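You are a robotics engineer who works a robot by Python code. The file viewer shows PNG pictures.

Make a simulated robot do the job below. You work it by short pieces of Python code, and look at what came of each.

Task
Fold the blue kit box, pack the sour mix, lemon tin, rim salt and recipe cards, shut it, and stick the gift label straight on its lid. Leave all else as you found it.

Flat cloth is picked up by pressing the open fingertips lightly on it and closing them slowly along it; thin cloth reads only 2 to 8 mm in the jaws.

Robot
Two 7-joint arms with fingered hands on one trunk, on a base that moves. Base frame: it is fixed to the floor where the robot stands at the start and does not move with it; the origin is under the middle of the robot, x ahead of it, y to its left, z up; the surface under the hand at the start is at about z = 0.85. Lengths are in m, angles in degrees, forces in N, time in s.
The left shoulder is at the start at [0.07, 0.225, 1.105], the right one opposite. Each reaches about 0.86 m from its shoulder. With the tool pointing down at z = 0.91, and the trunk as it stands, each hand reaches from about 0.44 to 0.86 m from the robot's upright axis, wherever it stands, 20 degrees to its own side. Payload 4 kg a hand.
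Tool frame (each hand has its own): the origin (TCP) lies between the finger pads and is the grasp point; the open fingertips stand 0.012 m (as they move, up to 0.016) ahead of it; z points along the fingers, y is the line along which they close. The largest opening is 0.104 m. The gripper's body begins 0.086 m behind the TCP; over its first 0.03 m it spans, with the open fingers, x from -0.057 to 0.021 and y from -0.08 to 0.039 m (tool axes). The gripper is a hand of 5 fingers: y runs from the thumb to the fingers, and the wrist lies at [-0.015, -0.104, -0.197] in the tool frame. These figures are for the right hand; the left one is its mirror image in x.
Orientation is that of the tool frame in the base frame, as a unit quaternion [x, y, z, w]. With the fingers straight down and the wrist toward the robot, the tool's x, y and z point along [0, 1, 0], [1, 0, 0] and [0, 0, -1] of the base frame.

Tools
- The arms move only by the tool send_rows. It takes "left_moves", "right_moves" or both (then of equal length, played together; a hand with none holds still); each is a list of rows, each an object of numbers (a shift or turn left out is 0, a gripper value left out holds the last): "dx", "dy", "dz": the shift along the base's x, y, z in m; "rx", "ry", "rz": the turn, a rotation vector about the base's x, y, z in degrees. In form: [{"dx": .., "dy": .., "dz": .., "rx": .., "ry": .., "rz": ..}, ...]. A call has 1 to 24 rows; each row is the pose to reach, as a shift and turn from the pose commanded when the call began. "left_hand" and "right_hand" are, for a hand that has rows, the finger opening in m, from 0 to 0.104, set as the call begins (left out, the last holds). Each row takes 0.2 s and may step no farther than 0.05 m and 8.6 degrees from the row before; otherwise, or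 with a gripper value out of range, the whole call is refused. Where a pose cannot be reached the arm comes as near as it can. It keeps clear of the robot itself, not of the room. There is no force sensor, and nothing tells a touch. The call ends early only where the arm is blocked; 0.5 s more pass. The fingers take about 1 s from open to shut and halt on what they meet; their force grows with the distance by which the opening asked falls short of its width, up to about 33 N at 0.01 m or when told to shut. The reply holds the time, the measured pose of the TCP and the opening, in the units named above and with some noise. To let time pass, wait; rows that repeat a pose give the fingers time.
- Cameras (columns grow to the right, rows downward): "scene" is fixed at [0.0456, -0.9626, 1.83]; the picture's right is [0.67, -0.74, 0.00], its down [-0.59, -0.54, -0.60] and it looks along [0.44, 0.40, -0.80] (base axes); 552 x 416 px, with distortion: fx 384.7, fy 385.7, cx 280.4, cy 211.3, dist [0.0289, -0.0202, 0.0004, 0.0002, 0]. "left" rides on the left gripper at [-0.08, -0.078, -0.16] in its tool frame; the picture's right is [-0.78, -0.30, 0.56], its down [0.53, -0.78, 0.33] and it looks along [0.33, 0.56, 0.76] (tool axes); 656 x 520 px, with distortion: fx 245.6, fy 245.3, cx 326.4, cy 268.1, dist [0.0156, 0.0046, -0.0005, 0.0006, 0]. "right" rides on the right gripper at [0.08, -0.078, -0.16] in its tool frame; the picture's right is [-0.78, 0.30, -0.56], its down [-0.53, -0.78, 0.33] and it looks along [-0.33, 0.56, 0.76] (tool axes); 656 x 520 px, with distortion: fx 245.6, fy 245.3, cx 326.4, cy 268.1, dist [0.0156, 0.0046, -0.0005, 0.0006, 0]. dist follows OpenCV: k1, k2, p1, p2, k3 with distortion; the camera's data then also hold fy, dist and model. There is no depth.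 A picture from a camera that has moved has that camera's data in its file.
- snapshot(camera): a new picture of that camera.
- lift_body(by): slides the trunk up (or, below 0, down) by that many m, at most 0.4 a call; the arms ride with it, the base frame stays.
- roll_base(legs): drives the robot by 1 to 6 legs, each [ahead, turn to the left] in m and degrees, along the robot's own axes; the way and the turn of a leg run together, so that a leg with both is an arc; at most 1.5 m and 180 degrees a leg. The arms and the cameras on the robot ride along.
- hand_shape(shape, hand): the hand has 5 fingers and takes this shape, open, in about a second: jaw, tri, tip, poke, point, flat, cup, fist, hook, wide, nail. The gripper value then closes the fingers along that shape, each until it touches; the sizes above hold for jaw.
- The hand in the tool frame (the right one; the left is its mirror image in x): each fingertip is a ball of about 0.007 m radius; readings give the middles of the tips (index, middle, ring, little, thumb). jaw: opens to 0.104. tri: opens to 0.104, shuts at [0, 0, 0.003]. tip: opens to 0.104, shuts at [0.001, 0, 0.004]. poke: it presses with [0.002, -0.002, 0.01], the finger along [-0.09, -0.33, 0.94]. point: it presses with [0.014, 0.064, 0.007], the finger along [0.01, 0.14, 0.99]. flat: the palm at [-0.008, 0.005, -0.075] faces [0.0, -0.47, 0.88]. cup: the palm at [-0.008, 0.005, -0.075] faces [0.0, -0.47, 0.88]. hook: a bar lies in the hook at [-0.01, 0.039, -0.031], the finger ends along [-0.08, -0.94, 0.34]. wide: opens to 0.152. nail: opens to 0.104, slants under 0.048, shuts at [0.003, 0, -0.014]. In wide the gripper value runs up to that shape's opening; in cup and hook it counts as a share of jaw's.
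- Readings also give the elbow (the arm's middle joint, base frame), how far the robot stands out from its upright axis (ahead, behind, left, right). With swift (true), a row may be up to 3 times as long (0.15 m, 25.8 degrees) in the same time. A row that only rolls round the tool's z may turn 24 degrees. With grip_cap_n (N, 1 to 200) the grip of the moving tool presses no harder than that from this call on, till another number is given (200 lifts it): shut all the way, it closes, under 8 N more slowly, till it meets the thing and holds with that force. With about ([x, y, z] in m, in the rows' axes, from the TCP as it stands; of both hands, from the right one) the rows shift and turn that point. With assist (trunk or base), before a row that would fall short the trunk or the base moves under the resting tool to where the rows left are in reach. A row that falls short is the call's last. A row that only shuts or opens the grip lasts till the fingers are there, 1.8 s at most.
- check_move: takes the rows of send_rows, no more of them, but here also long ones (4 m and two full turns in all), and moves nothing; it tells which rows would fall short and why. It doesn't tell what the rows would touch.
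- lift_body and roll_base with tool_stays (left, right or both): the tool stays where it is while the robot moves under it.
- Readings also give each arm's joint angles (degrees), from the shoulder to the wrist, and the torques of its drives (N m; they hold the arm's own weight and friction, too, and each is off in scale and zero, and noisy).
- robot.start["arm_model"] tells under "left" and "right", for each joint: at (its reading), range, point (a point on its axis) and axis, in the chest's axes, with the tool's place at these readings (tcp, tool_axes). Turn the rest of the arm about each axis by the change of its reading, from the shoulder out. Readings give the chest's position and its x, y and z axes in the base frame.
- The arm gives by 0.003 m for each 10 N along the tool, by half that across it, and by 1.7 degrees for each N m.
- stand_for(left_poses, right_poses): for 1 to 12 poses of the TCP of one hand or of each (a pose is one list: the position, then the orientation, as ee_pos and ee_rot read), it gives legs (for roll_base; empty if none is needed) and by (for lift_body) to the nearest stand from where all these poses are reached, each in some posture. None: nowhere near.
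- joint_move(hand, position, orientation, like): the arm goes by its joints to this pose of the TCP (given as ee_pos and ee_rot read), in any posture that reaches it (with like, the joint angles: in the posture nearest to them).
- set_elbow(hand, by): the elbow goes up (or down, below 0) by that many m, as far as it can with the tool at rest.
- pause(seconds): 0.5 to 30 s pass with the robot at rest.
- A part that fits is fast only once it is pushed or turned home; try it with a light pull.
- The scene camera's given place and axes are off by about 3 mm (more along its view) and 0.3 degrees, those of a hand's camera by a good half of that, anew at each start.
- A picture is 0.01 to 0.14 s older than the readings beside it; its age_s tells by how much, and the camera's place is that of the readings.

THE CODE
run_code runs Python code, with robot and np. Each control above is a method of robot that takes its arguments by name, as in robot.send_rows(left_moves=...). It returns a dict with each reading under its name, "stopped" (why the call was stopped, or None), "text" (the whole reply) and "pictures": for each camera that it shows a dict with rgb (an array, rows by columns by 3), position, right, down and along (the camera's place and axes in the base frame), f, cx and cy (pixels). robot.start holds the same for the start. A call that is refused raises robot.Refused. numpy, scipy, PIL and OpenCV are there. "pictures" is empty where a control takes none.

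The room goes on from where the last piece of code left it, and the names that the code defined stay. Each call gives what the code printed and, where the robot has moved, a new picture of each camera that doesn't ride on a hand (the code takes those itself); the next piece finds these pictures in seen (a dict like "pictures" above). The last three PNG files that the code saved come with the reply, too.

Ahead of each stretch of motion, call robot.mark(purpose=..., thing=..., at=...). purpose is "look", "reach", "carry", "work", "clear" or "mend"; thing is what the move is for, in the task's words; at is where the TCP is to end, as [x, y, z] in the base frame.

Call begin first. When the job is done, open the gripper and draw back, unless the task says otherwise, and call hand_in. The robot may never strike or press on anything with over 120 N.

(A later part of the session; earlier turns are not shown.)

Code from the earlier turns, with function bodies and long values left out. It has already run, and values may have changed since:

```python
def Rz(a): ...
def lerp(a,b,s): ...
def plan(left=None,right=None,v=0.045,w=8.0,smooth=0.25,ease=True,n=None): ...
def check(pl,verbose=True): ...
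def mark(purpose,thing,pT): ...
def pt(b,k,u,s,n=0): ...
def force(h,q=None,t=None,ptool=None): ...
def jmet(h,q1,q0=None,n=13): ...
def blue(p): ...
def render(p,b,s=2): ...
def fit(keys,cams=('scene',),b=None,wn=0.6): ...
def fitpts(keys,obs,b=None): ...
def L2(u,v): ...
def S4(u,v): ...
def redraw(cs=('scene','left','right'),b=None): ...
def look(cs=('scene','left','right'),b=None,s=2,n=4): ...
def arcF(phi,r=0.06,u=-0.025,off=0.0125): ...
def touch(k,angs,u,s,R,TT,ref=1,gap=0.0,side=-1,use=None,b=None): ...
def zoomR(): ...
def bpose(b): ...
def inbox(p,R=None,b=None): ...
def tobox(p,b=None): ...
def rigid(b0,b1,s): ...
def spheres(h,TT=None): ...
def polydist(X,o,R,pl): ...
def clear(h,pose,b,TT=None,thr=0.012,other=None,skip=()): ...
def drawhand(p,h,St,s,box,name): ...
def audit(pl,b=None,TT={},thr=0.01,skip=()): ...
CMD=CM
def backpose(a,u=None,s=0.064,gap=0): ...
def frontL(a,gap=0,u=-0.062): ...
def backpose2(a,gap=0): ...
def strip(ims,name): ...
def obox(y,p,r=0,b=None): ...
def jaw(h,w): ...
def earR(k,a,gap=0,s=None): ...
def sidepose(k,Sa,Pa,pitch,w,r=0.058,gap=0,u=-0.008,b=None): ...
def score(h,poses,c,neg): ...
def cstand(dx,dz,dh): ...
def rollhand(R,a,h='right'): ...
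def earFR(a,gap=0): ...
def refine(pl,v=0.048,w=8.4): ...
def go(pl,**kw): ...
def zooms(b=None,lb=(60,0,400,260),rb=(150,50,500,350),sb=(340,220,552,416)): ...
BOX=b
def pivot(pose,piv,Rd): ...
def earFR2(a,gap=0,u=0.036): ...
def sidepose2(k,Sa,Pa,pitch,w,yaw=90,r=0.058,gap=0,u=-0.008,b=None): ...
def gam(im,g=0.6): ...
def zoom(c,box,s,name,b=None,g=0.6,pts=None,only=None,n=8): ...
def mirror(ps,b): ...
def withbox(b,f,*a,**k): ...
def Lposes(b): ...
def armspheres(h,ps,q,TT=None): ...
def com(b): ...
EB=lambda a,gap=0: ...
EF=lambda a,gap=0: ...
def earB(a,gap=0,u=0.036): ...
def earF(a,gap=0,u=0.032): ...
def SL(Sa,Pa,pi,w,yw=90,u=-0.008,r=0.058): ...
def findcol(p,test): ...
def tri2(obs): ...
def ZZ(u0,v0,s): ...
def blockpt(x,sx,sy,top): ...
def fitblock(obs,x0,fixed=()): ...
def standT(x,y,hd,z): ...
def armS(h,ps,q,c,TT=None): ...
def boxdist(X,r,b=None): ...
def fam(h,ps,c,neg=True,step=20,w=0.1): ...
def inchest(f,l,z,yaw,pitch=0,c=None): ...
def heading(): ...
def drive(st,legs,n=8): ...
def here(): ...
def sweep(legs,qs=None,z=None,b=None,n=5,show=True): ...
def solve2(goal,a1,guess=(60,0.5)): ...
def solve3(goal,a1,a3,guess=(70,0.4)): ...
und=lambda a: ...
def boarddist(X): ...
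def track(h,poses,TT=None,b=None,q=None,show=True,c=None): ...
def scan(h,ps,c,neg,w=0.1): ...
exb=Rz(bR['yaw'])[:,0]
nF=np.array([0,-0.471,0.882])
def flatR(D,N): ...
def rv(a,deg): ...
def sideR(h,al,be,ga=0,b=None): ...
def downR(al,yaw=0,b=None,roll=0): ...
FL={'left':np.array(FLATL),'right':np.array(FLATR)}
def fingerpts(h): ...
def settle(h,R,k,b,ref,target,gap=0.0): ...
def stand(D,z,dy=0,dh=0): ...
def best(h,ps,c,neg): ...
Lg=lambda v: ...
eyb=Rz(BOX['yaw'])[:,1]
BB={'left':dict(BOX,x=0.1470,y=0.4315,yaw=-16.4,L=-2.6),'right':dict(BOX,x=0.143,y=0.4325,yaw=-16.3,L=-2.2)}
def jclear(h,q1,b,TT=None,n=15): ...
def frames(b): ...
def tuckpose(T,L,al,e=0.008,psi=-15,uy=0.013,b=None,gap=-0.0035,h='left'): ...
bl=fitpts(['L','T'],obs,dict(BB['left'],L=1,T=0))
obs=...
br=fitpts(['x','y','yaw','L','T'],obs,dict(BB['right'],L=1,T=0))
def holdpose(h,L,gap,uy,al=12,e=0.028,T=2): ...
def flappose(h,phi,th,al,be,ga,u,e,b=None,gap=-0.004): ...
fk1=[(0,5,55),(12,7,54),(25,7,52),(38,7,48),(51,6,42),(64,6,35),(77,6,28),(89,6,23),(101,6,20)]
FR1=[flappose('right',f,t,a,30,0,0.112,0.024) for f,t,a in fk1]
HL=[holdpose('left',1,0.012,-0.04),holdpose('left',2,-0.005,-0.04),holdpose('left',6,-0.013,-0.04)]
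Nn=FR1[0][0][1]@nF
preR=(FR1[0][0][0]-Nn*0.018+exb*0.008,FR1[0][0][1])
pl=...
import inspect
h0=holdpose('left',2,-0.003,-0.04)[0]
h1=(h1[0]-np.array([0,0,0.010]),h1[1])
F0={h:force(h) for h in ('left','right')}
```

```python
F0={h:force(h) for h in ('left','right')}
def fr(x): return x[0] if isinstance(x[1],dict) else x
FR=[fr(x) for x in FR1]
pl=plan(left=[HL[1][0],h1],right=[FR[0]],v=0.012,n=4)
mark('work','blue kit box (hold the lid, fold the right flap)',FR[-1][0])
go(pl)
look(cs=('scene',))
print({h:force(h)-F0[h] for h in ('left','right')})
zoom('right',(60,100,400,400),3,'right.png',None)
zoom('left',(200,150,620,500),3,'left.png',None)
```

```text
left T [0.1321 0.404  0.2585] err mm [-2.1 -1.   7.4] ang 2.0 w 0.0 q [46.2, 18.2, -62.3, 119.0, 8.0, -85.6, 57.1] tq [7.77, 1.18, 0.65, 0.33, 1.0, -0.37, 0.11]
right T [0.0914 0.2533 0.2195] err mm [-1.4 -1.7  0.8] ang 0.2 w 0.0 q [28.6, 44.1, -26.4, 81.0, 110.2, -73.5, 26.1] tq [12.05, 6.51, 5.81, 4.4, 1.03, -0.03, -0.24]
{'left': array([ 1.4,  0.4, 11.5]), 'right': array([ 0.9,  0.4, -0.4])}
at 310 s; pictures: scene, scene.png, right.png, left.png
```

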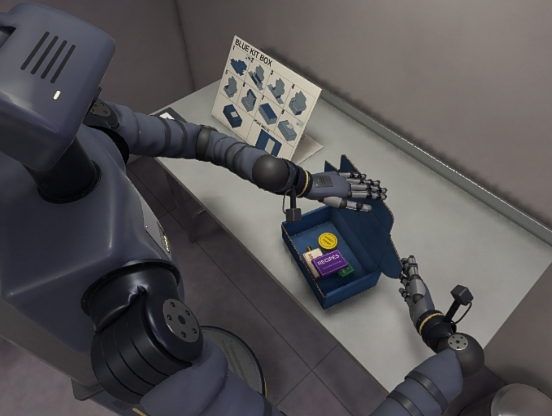

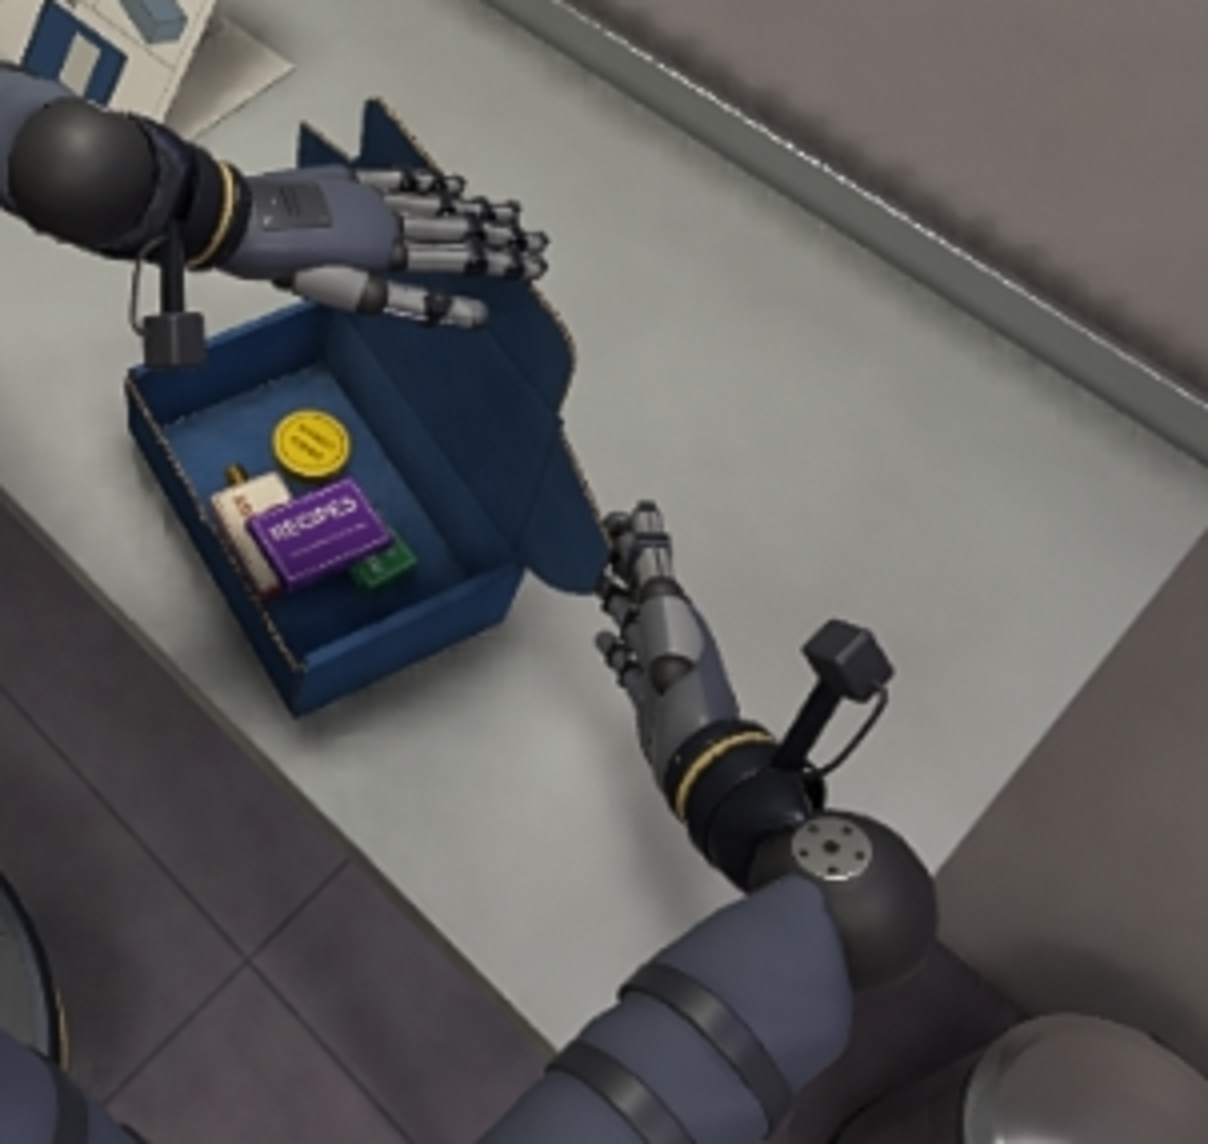

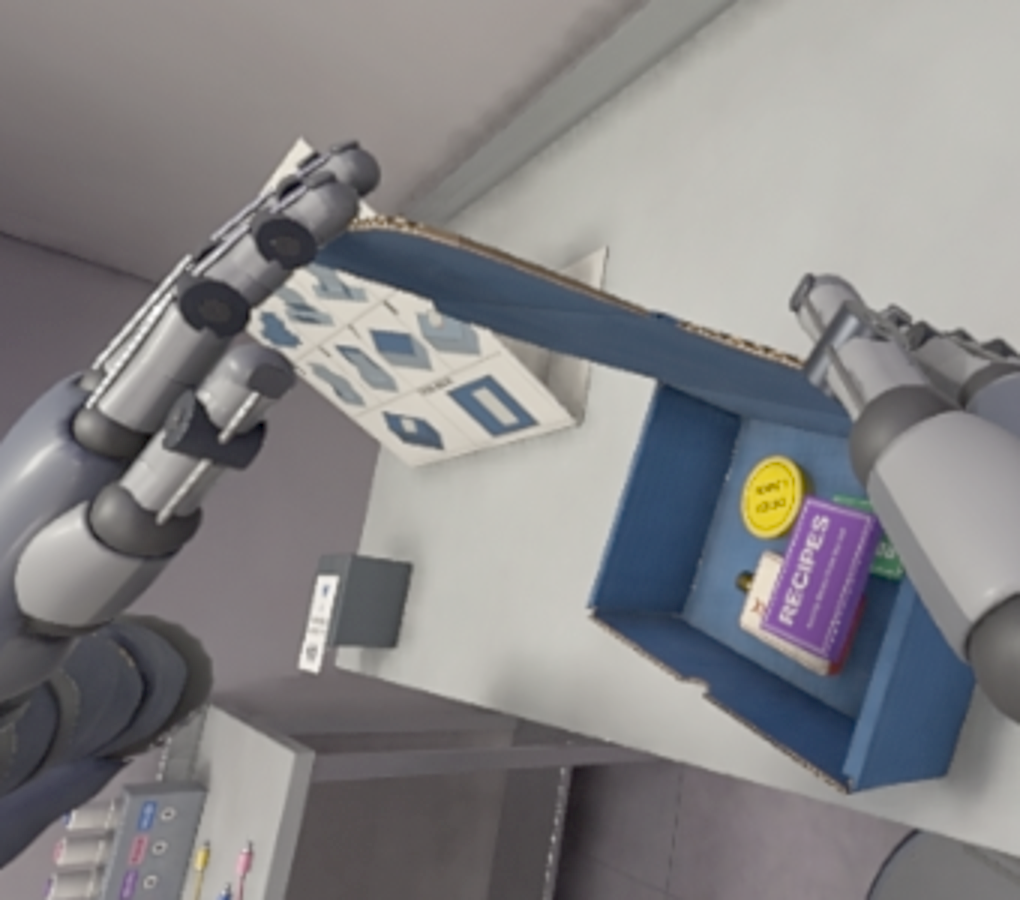

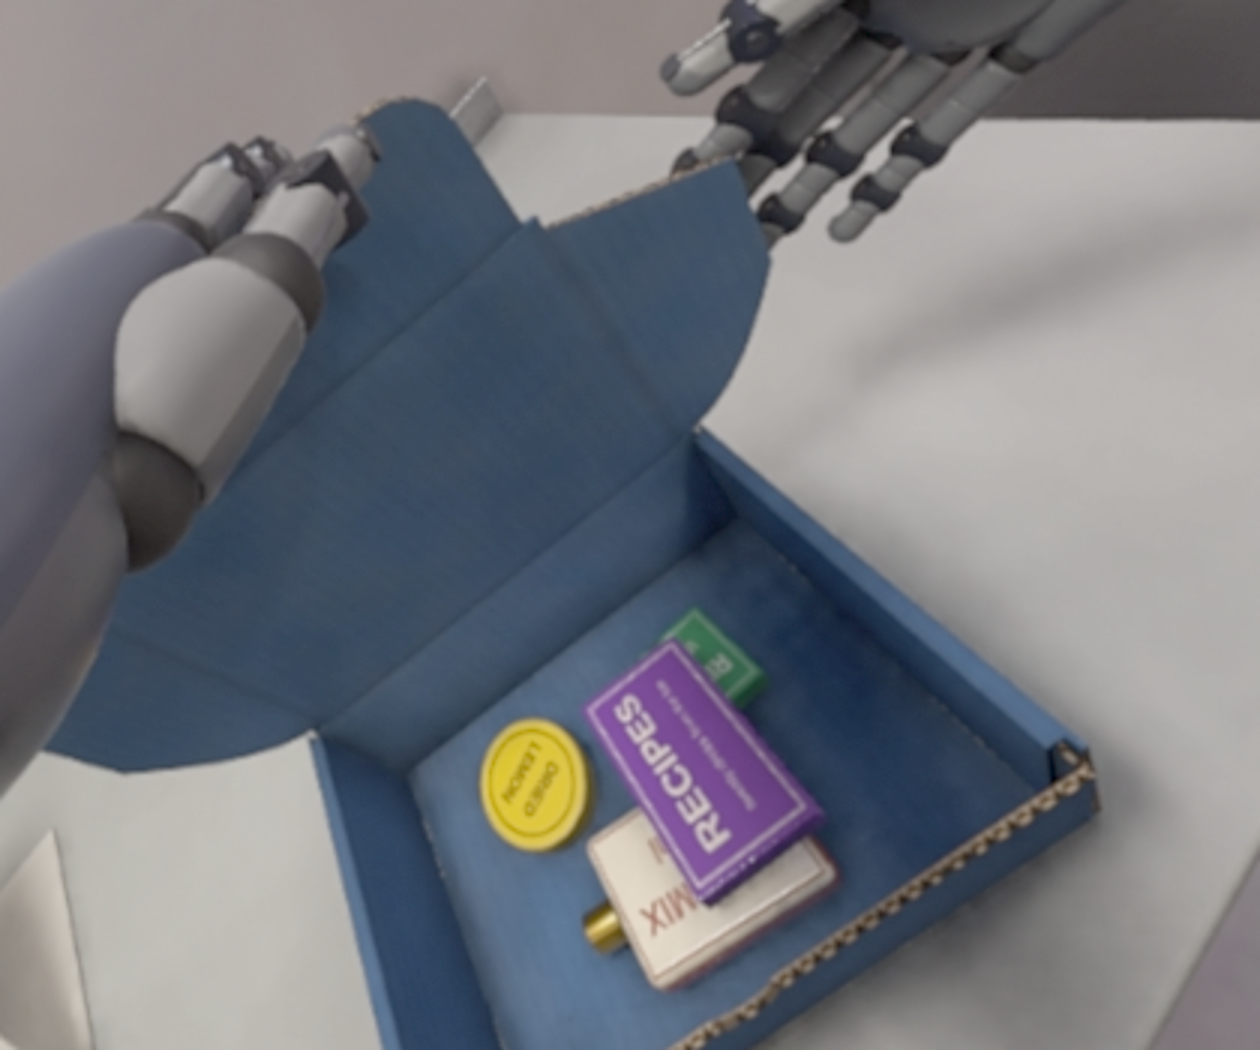

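```python
pl=plan(right=FR[1:5],v=0.016,w=6)
go(pl)
look(cs=('scene',))
print({h:force(h)-F0[h] for h in ('left','right')})
zoom('right',(60,100,400,400),3,'right.png',None)
zoom('left',(200,150,620,500),3,'left.png',None)
```

```text
right T [0.0523 0.3091 0.217 ] err mm [-0.8 -1.   0.8] ang 0.1 w 0.0959 q [10.6, 51.5, -22.9, 106.7, 101.7, -49.9, 44.1] tq [7.98, 7.16, 5.32, 6.11, 1.02, 0.19, -0.23]
{'left': array([ 2. , -0.5, 12.3]), 'right': array([ 1.7, -1.7, -1.5])}
at 312 s; pictures: scene, scene.png, right.png, left.png
```

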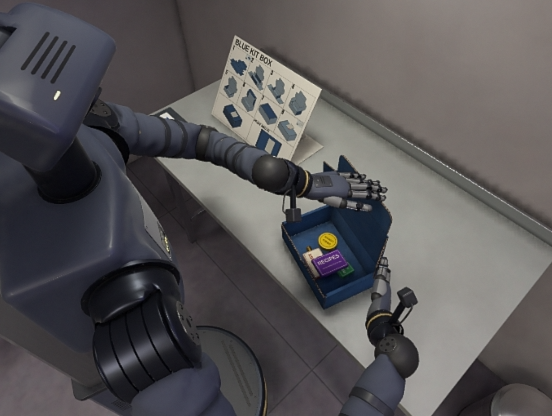

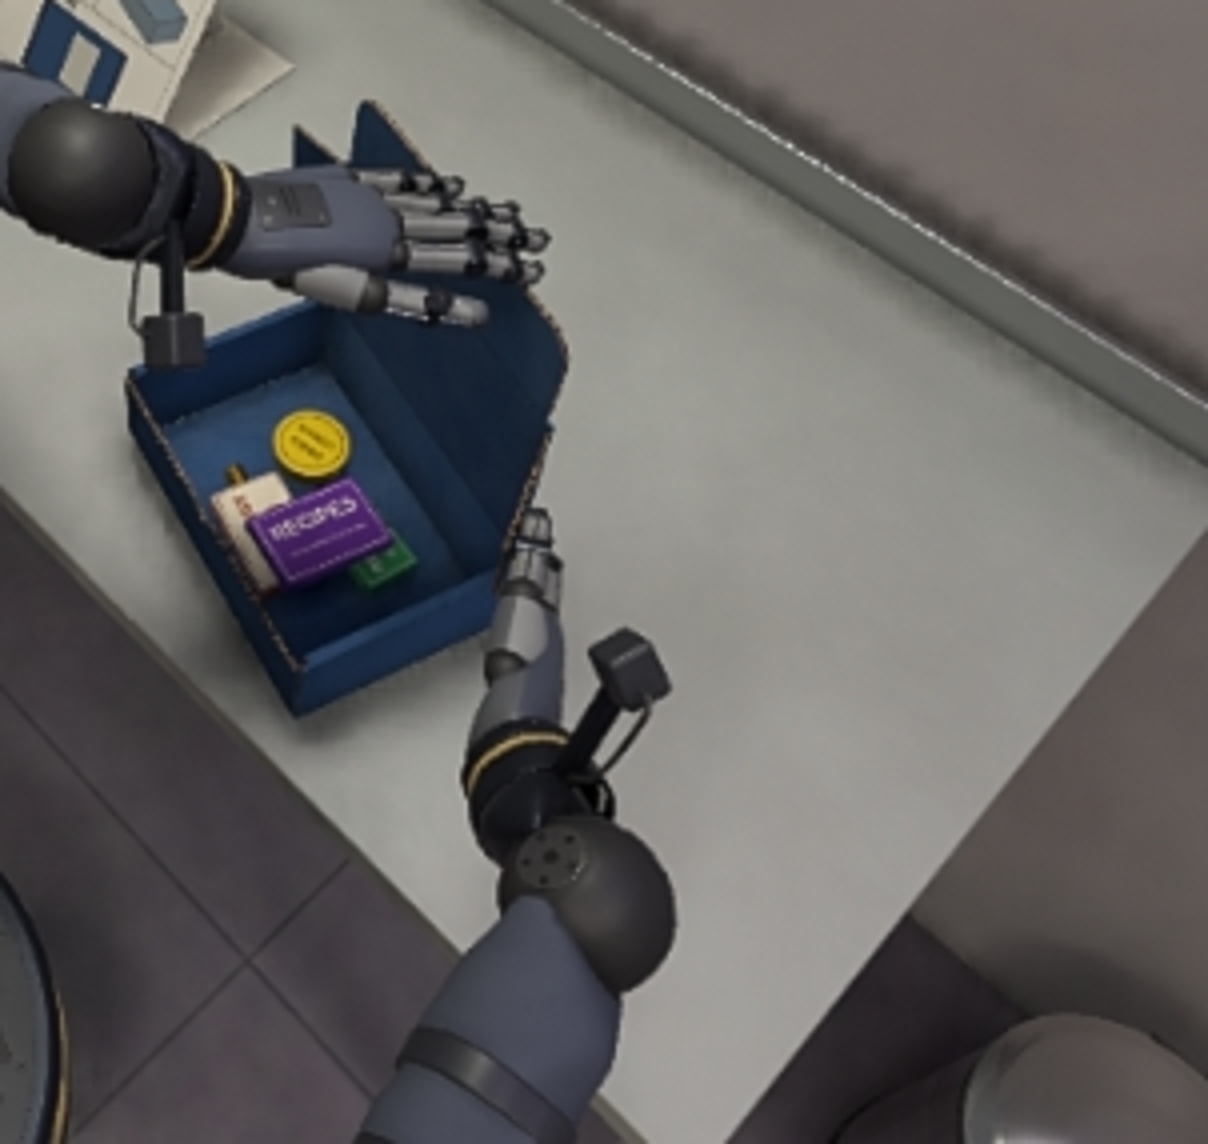

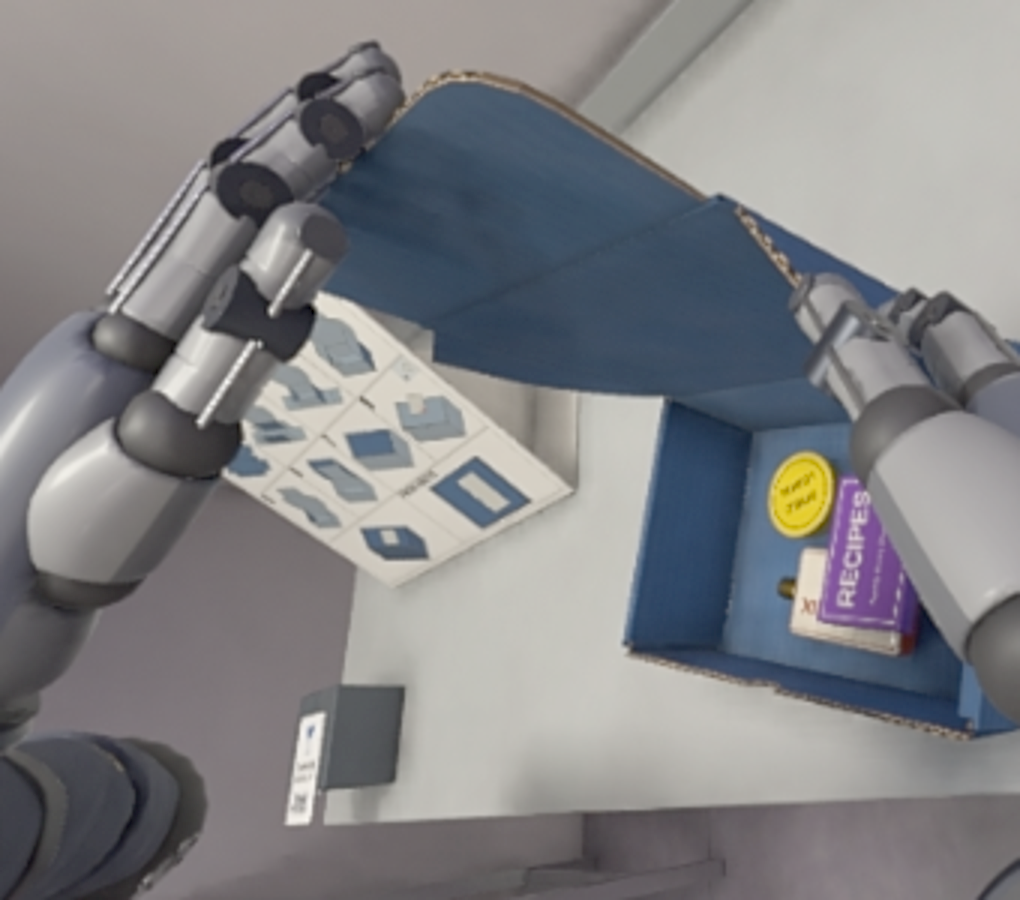

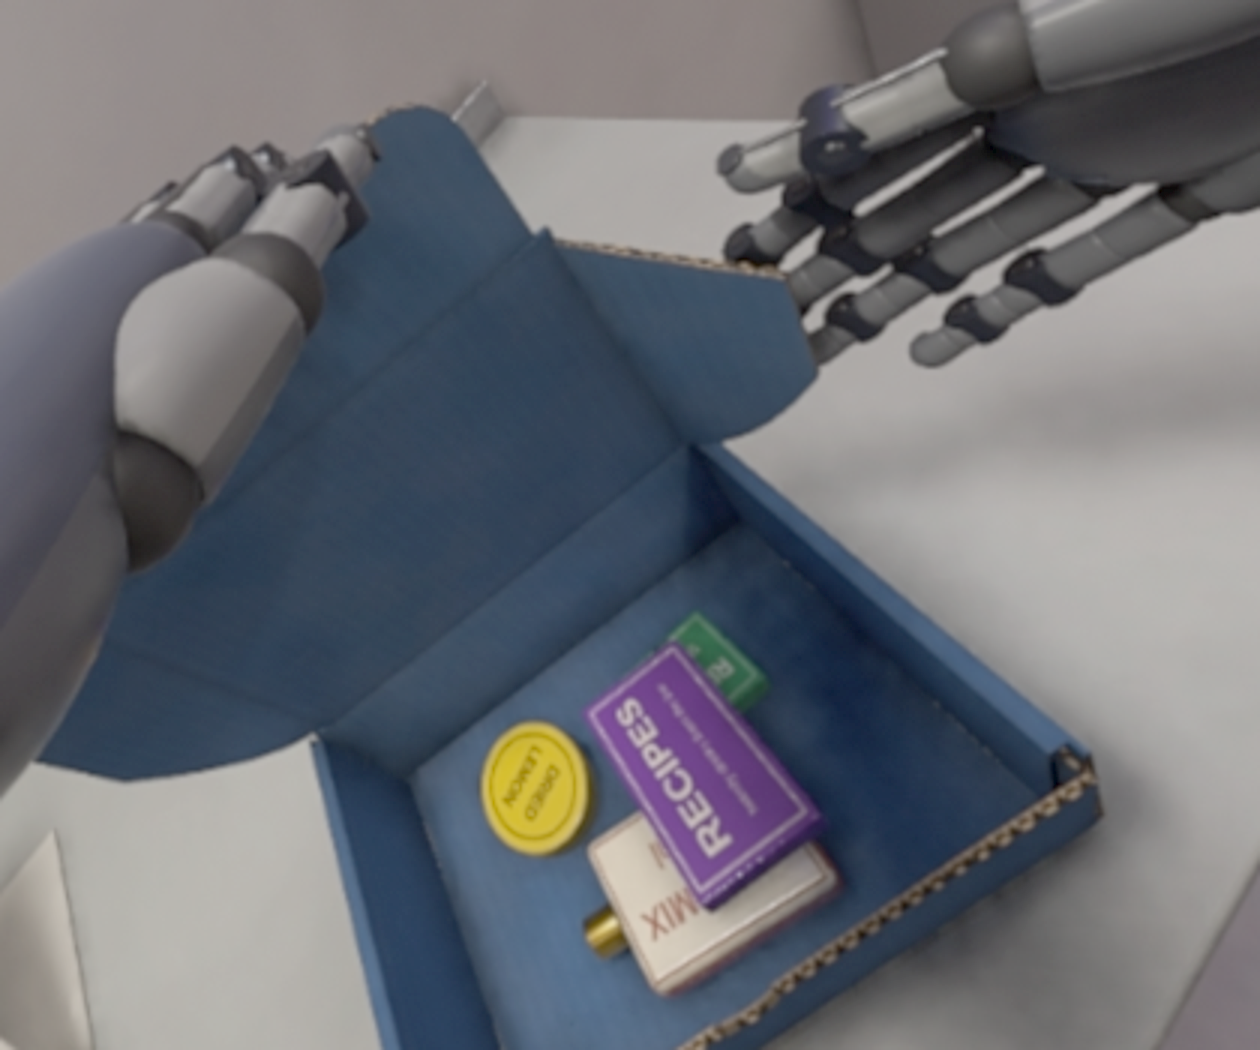

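```python
pl=plan(right=FR[5:],v=0.024,w=7)
go(pl)
look(cs=('scene',))
print({h:force(h)-F0[h] for h in ('left','right')})
b=dict(BB['left']); b.update(L=7,T=-3,LR=100)
zoom('left',(200,150,620,500),3,'left.png',b,only=('L','LR','T','SR','F'))
b=dict(BB['right']); b.update(L=7,T=-3,LR=100)
zoom('right',(60,60,460,400),3,'right.png',b,only=('L','LR','T','SL','F','LL'))
```

```text
right T [0.0675 0.3828 0.2147] err mm [ 0.4  0.9 -0.3] ang 0.3 w 0.0 q [0.9, 41.1, -25.3, 125.1, 45.4, -39.8, 95.2] tq [5.99, 4.01, 3.86, 6.41, 0.12, 1.07, -0.17]
{'left': array([0. , 0.1, 0.9]), 'right': array([ 0.3, -0.6, -0.6])}
at 314 s; pictures: scene, scene.png, left.png, right.png
```

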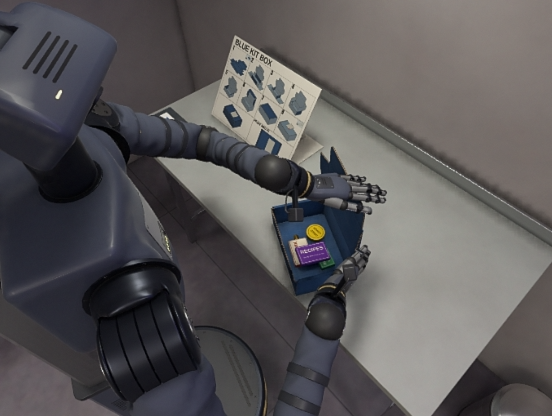

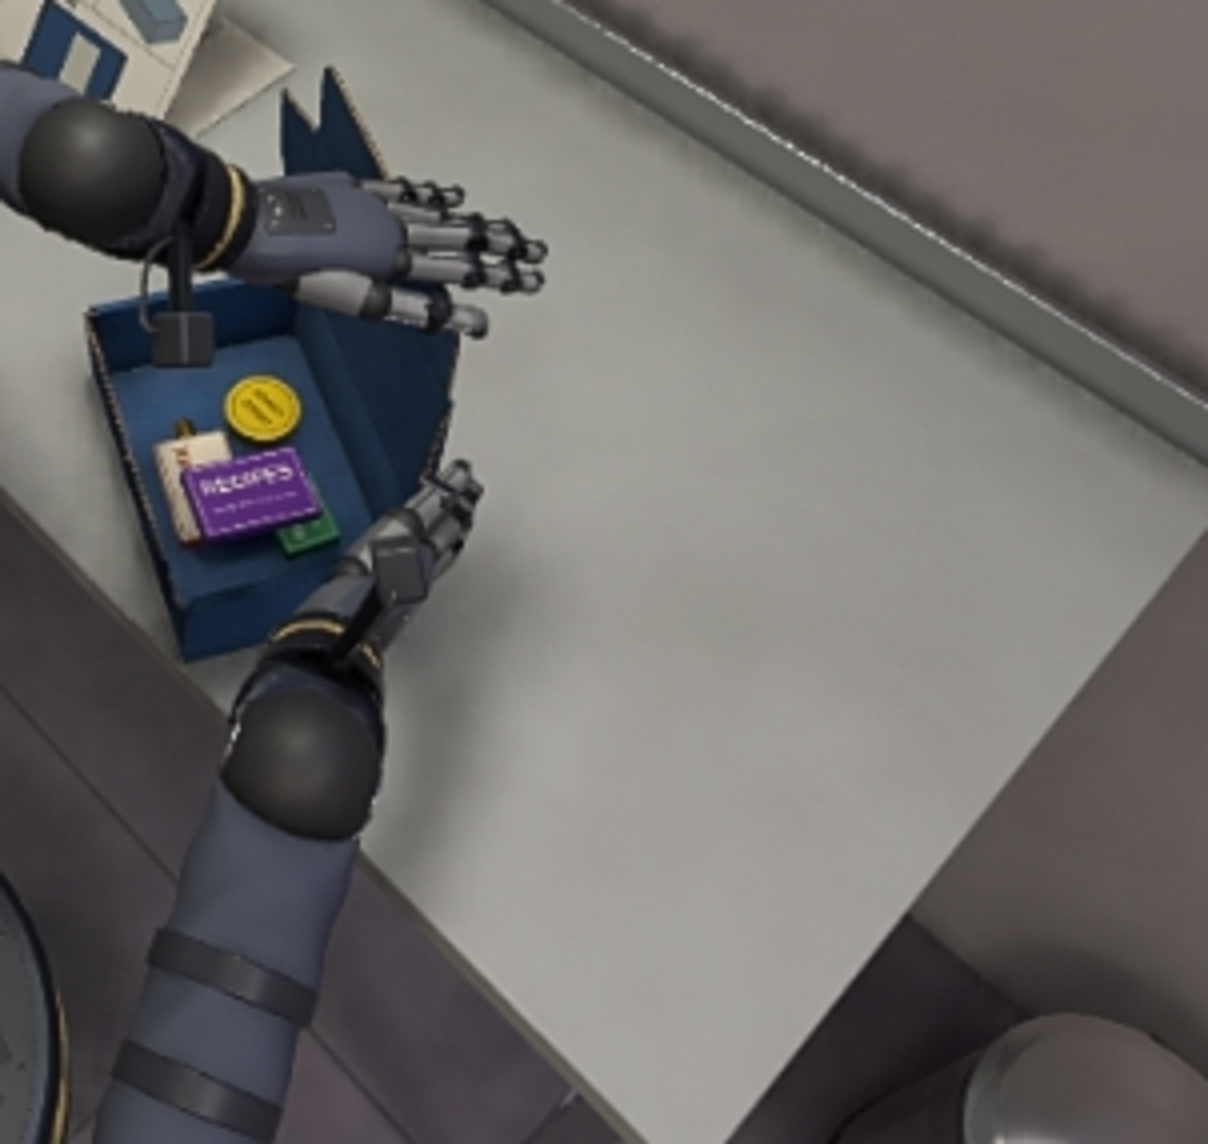

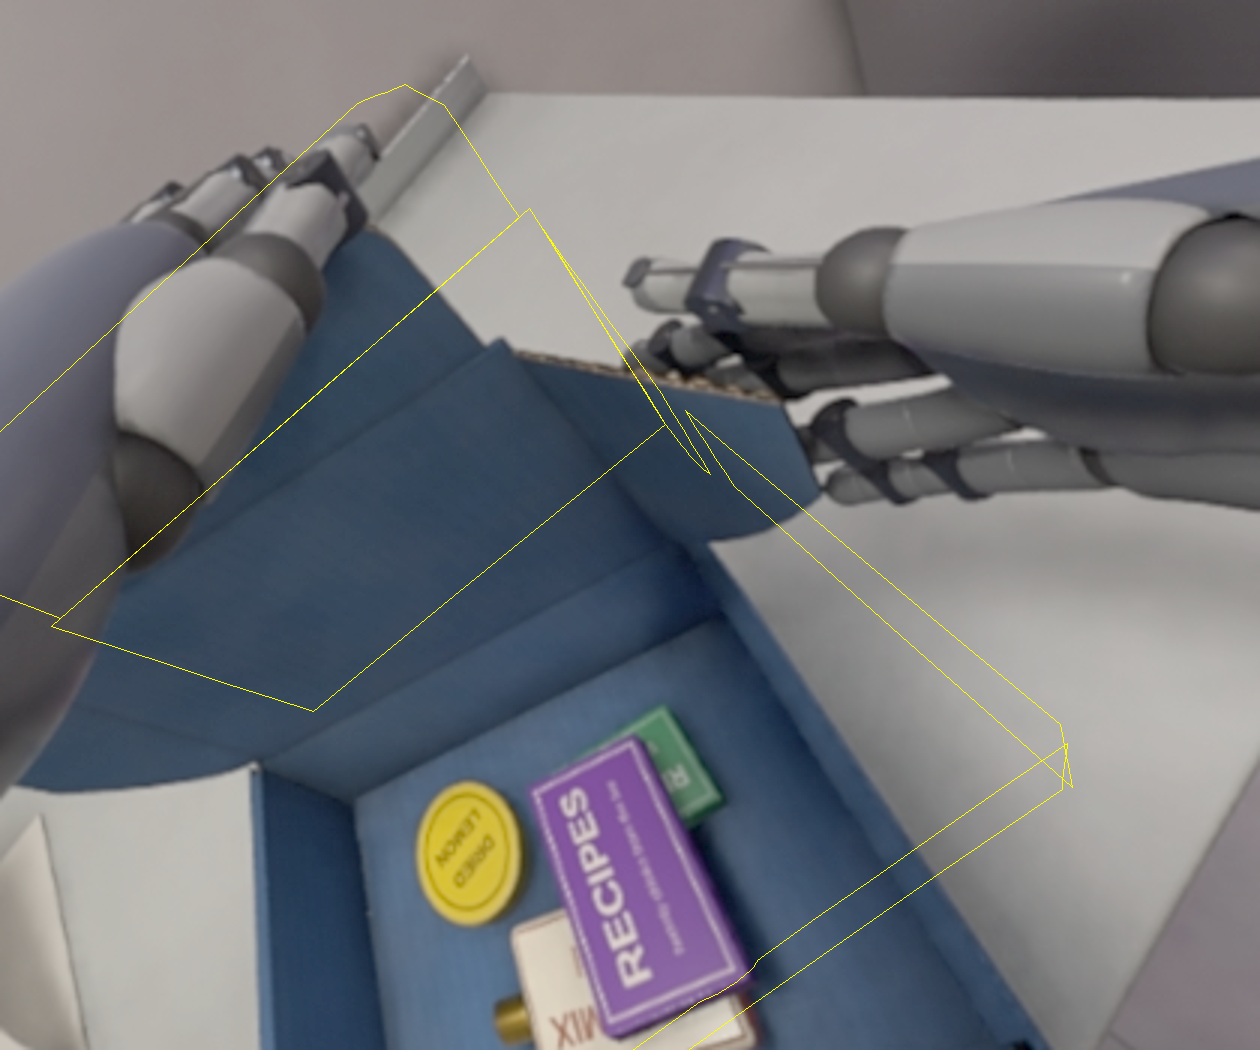

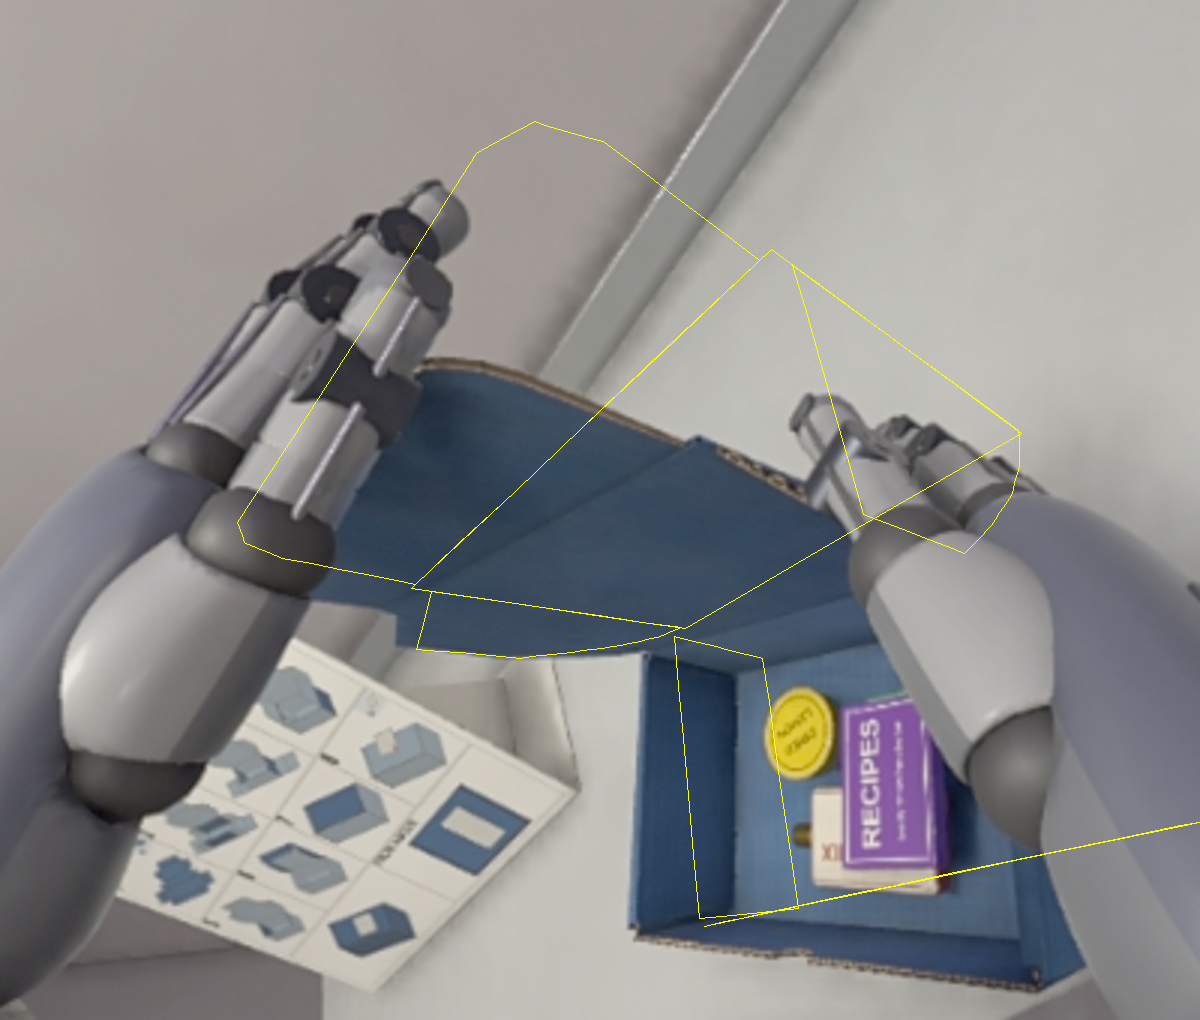

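```python
zoom('left',(380,270,500,390),9,'left.png',None,g=0.5)
zoom('left',(200,150,656,520),3,'left2.png',None,g=0.6)
zoom('right',(160,140,460,420),4,'right.png',None,g=0.6)
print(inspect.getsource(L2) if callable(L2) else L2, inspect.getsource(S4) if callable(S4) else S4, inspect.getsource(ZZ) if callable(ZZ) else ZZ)
```

```text
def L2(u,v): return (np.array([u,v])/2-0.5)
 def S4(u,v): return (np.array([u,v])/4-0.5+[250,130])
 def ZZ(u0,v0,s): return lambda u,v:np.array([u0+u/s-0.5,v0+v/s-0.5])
at 314 s; pictures: left.png, left2.png, right.png
```

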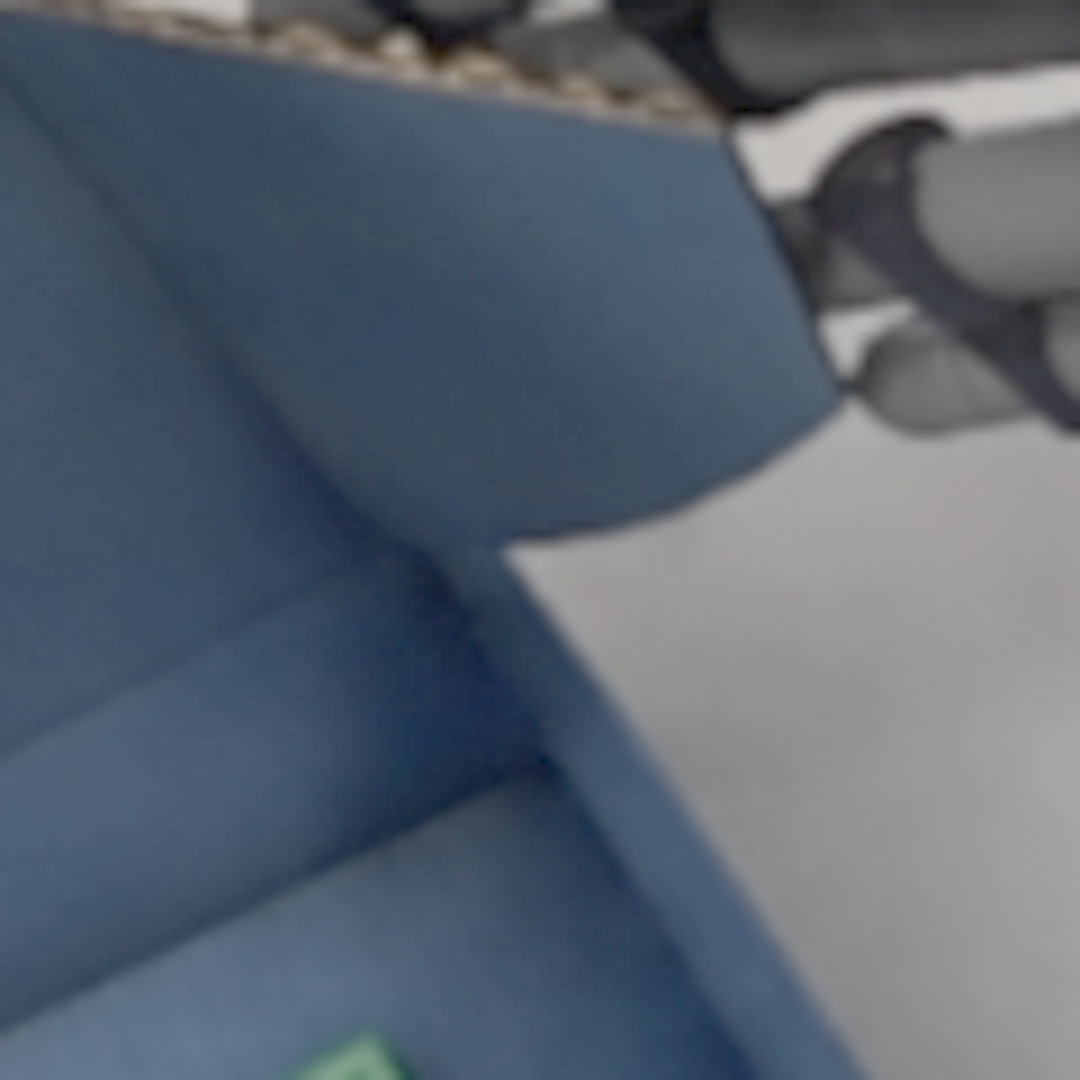

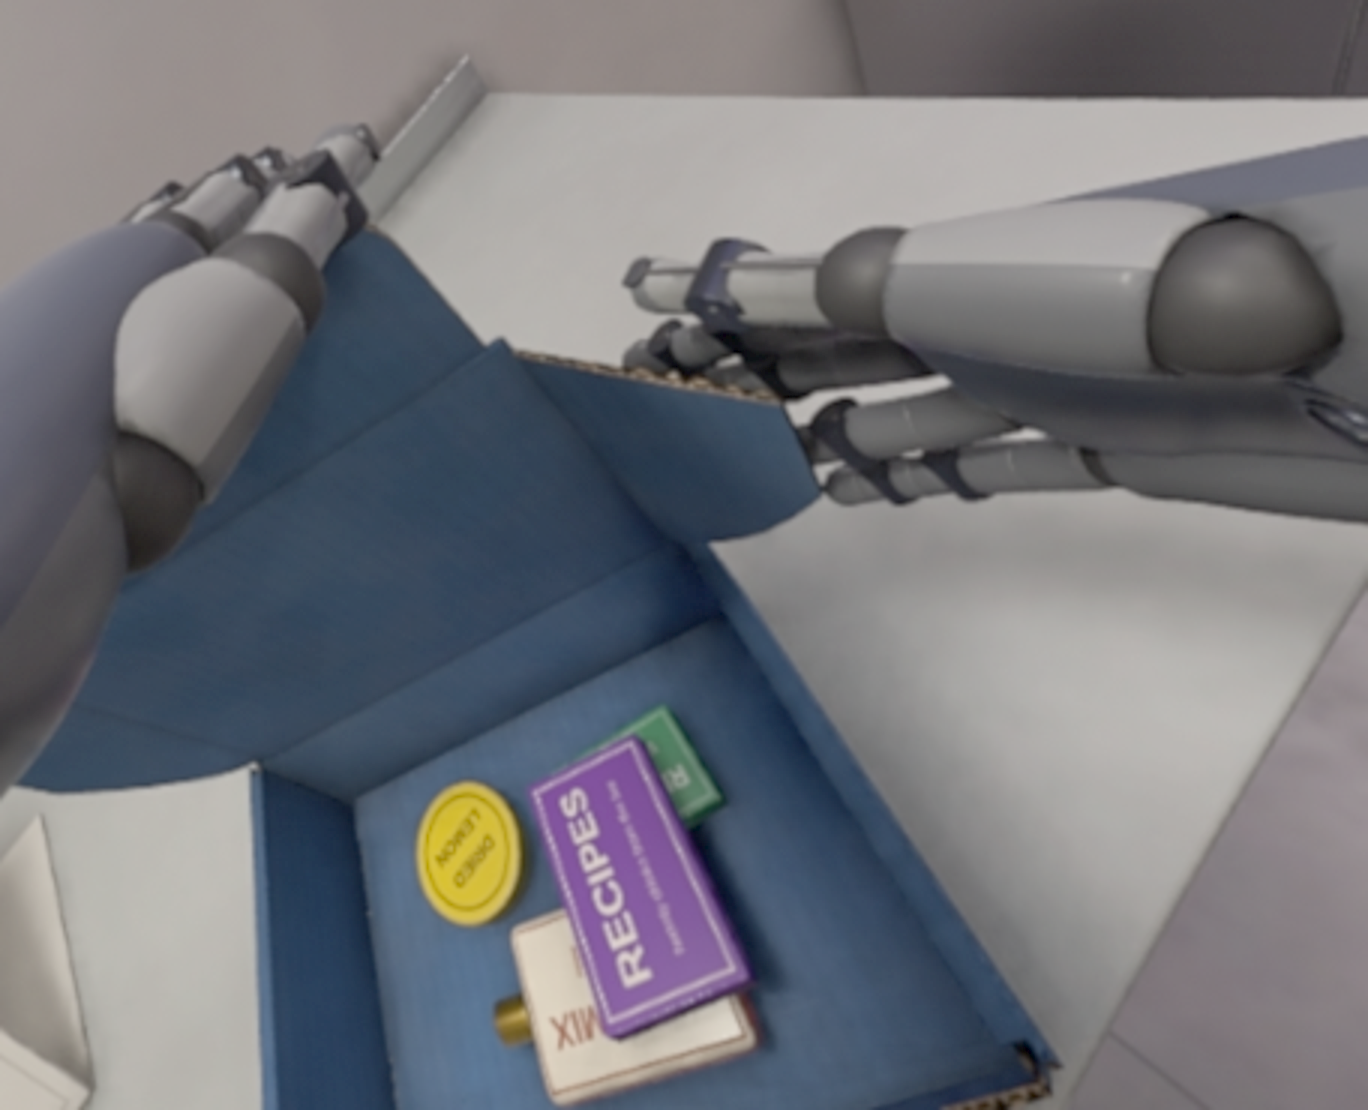

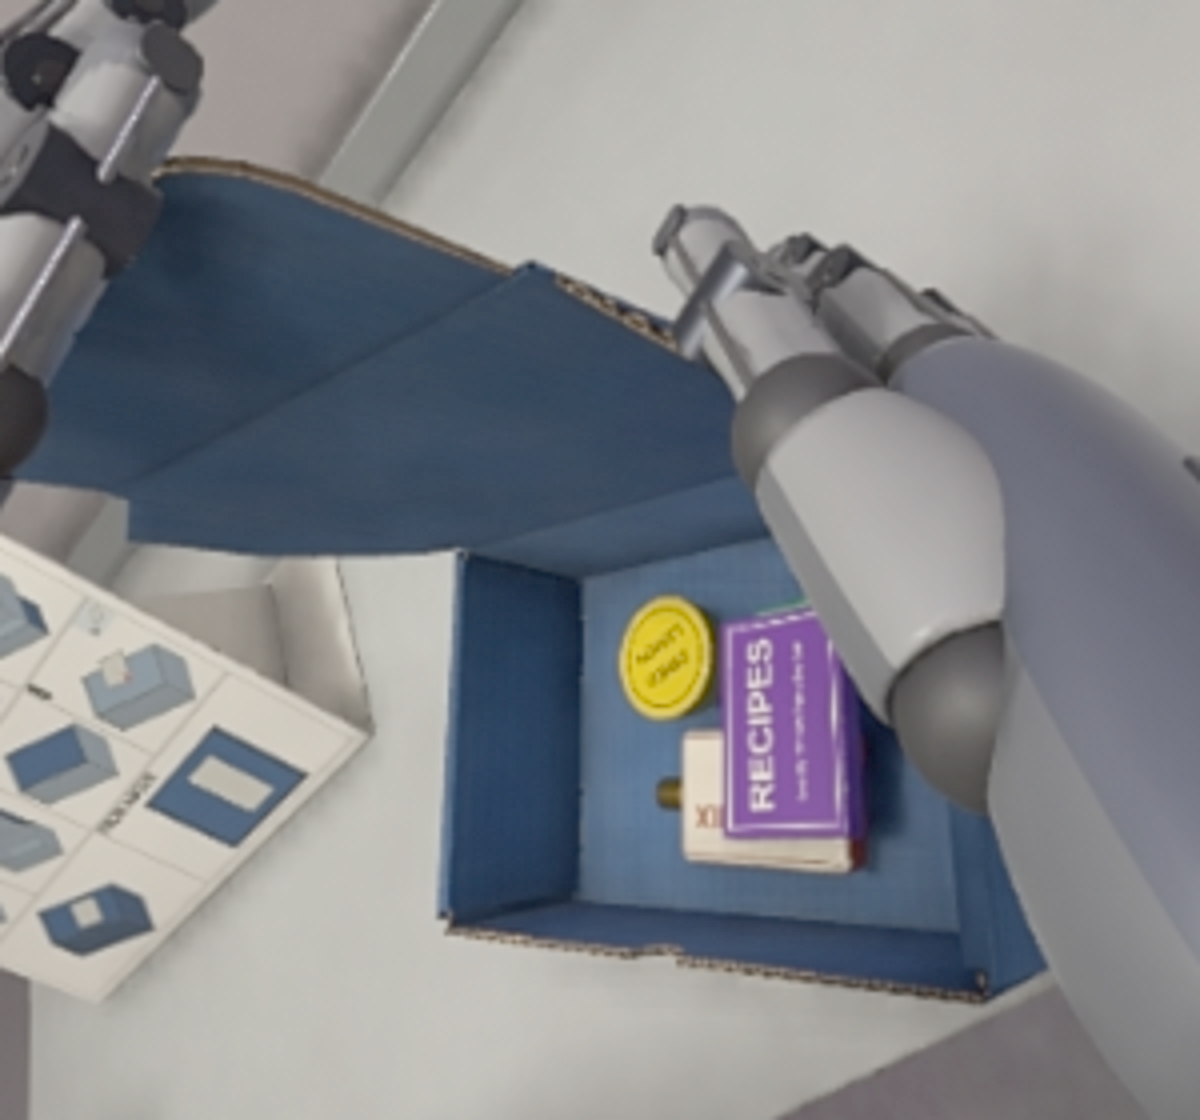

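```python
zl=ZZ(200,150,3); zr=ZZ(160,140,4)
b=dict(BOX); b.update(L=5,LR=55,x=0.13,y=0.49,yaw=-28)
bl=fitpts(['x','y','yaw','L','LR'],[('left','L',-0.1145,0.16,zl(500,341)),('left','LR',0.129,0.069,zl(781,402)),('left','LR',0.07,0.069,zl(820,492)),('left','L',0.1145,0,zl(262,766)),('left','base',-0.1165,0.080,zl(722,615)),('left','base',0.1165,0.080,zl(355,802)),('left','F',-0.1225,0.0785,zl(1048,1090))],b)
br=fitpts(['x','y','yaw','L'],[('right','L',-0.1145,0.16,zr(528,265)),('right','F',0.1225,0.0785,zr(448,930)),('right','F',-0.1225,0.0785,zr(985,997)),('right','base',0.1165,0.080,zr(583,580)),('right','base',0.1165,-0.080,zr(578,900))],bl)
bs=fitpts(['x','y','yaw','L'],[('scene','F',0.1225,0.0785,S4(88,312)),('scene','F',-0.1225,0,S4(185,660)),('scene','L',-0.1145,0.16,S4(452,402)),('scene','LL',0.129,0.069,S4(284,90))],bl)
redraw(b=bl)
print(np.round([pt(bl,'base',u,s) for u in (-0.1255,0.1255) for s in (-0.0815,0.0815)],3))
```

```text
{'x': 0.1363, 'y': 0.4873, 'yaw': -26.7, 'L': 5.2, 'LR': 39.5} [-1.   1.2 -0.7 -0.4  0.5  0.4  1.8 -0.5  3.1 -0.4  0.7  1.5 -0.9 -0.4]
{'x': 0.136, 'y': 0.4861, 'yaw': -27.0, 'L': 5.3} [ 0.1 -0.  -1.   0.3 -1.  -0.3  1.5  0.1  1.9  0.2]
{'x': 0.1354, 'y': 0.4896, 'yaw': -26.9, 'L': 5.2} [-0.3  0.3  0.2 -0.5  0.   0.5  0.1 -0.5]
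[[0.007 0.412 0.002]
 [0.153 0.339 0.002]
 [0.12  0.636 0.002]
 [0.265 0.563 0.002]]
at 314 s; pictures: scene.png, left.png, right.png
```

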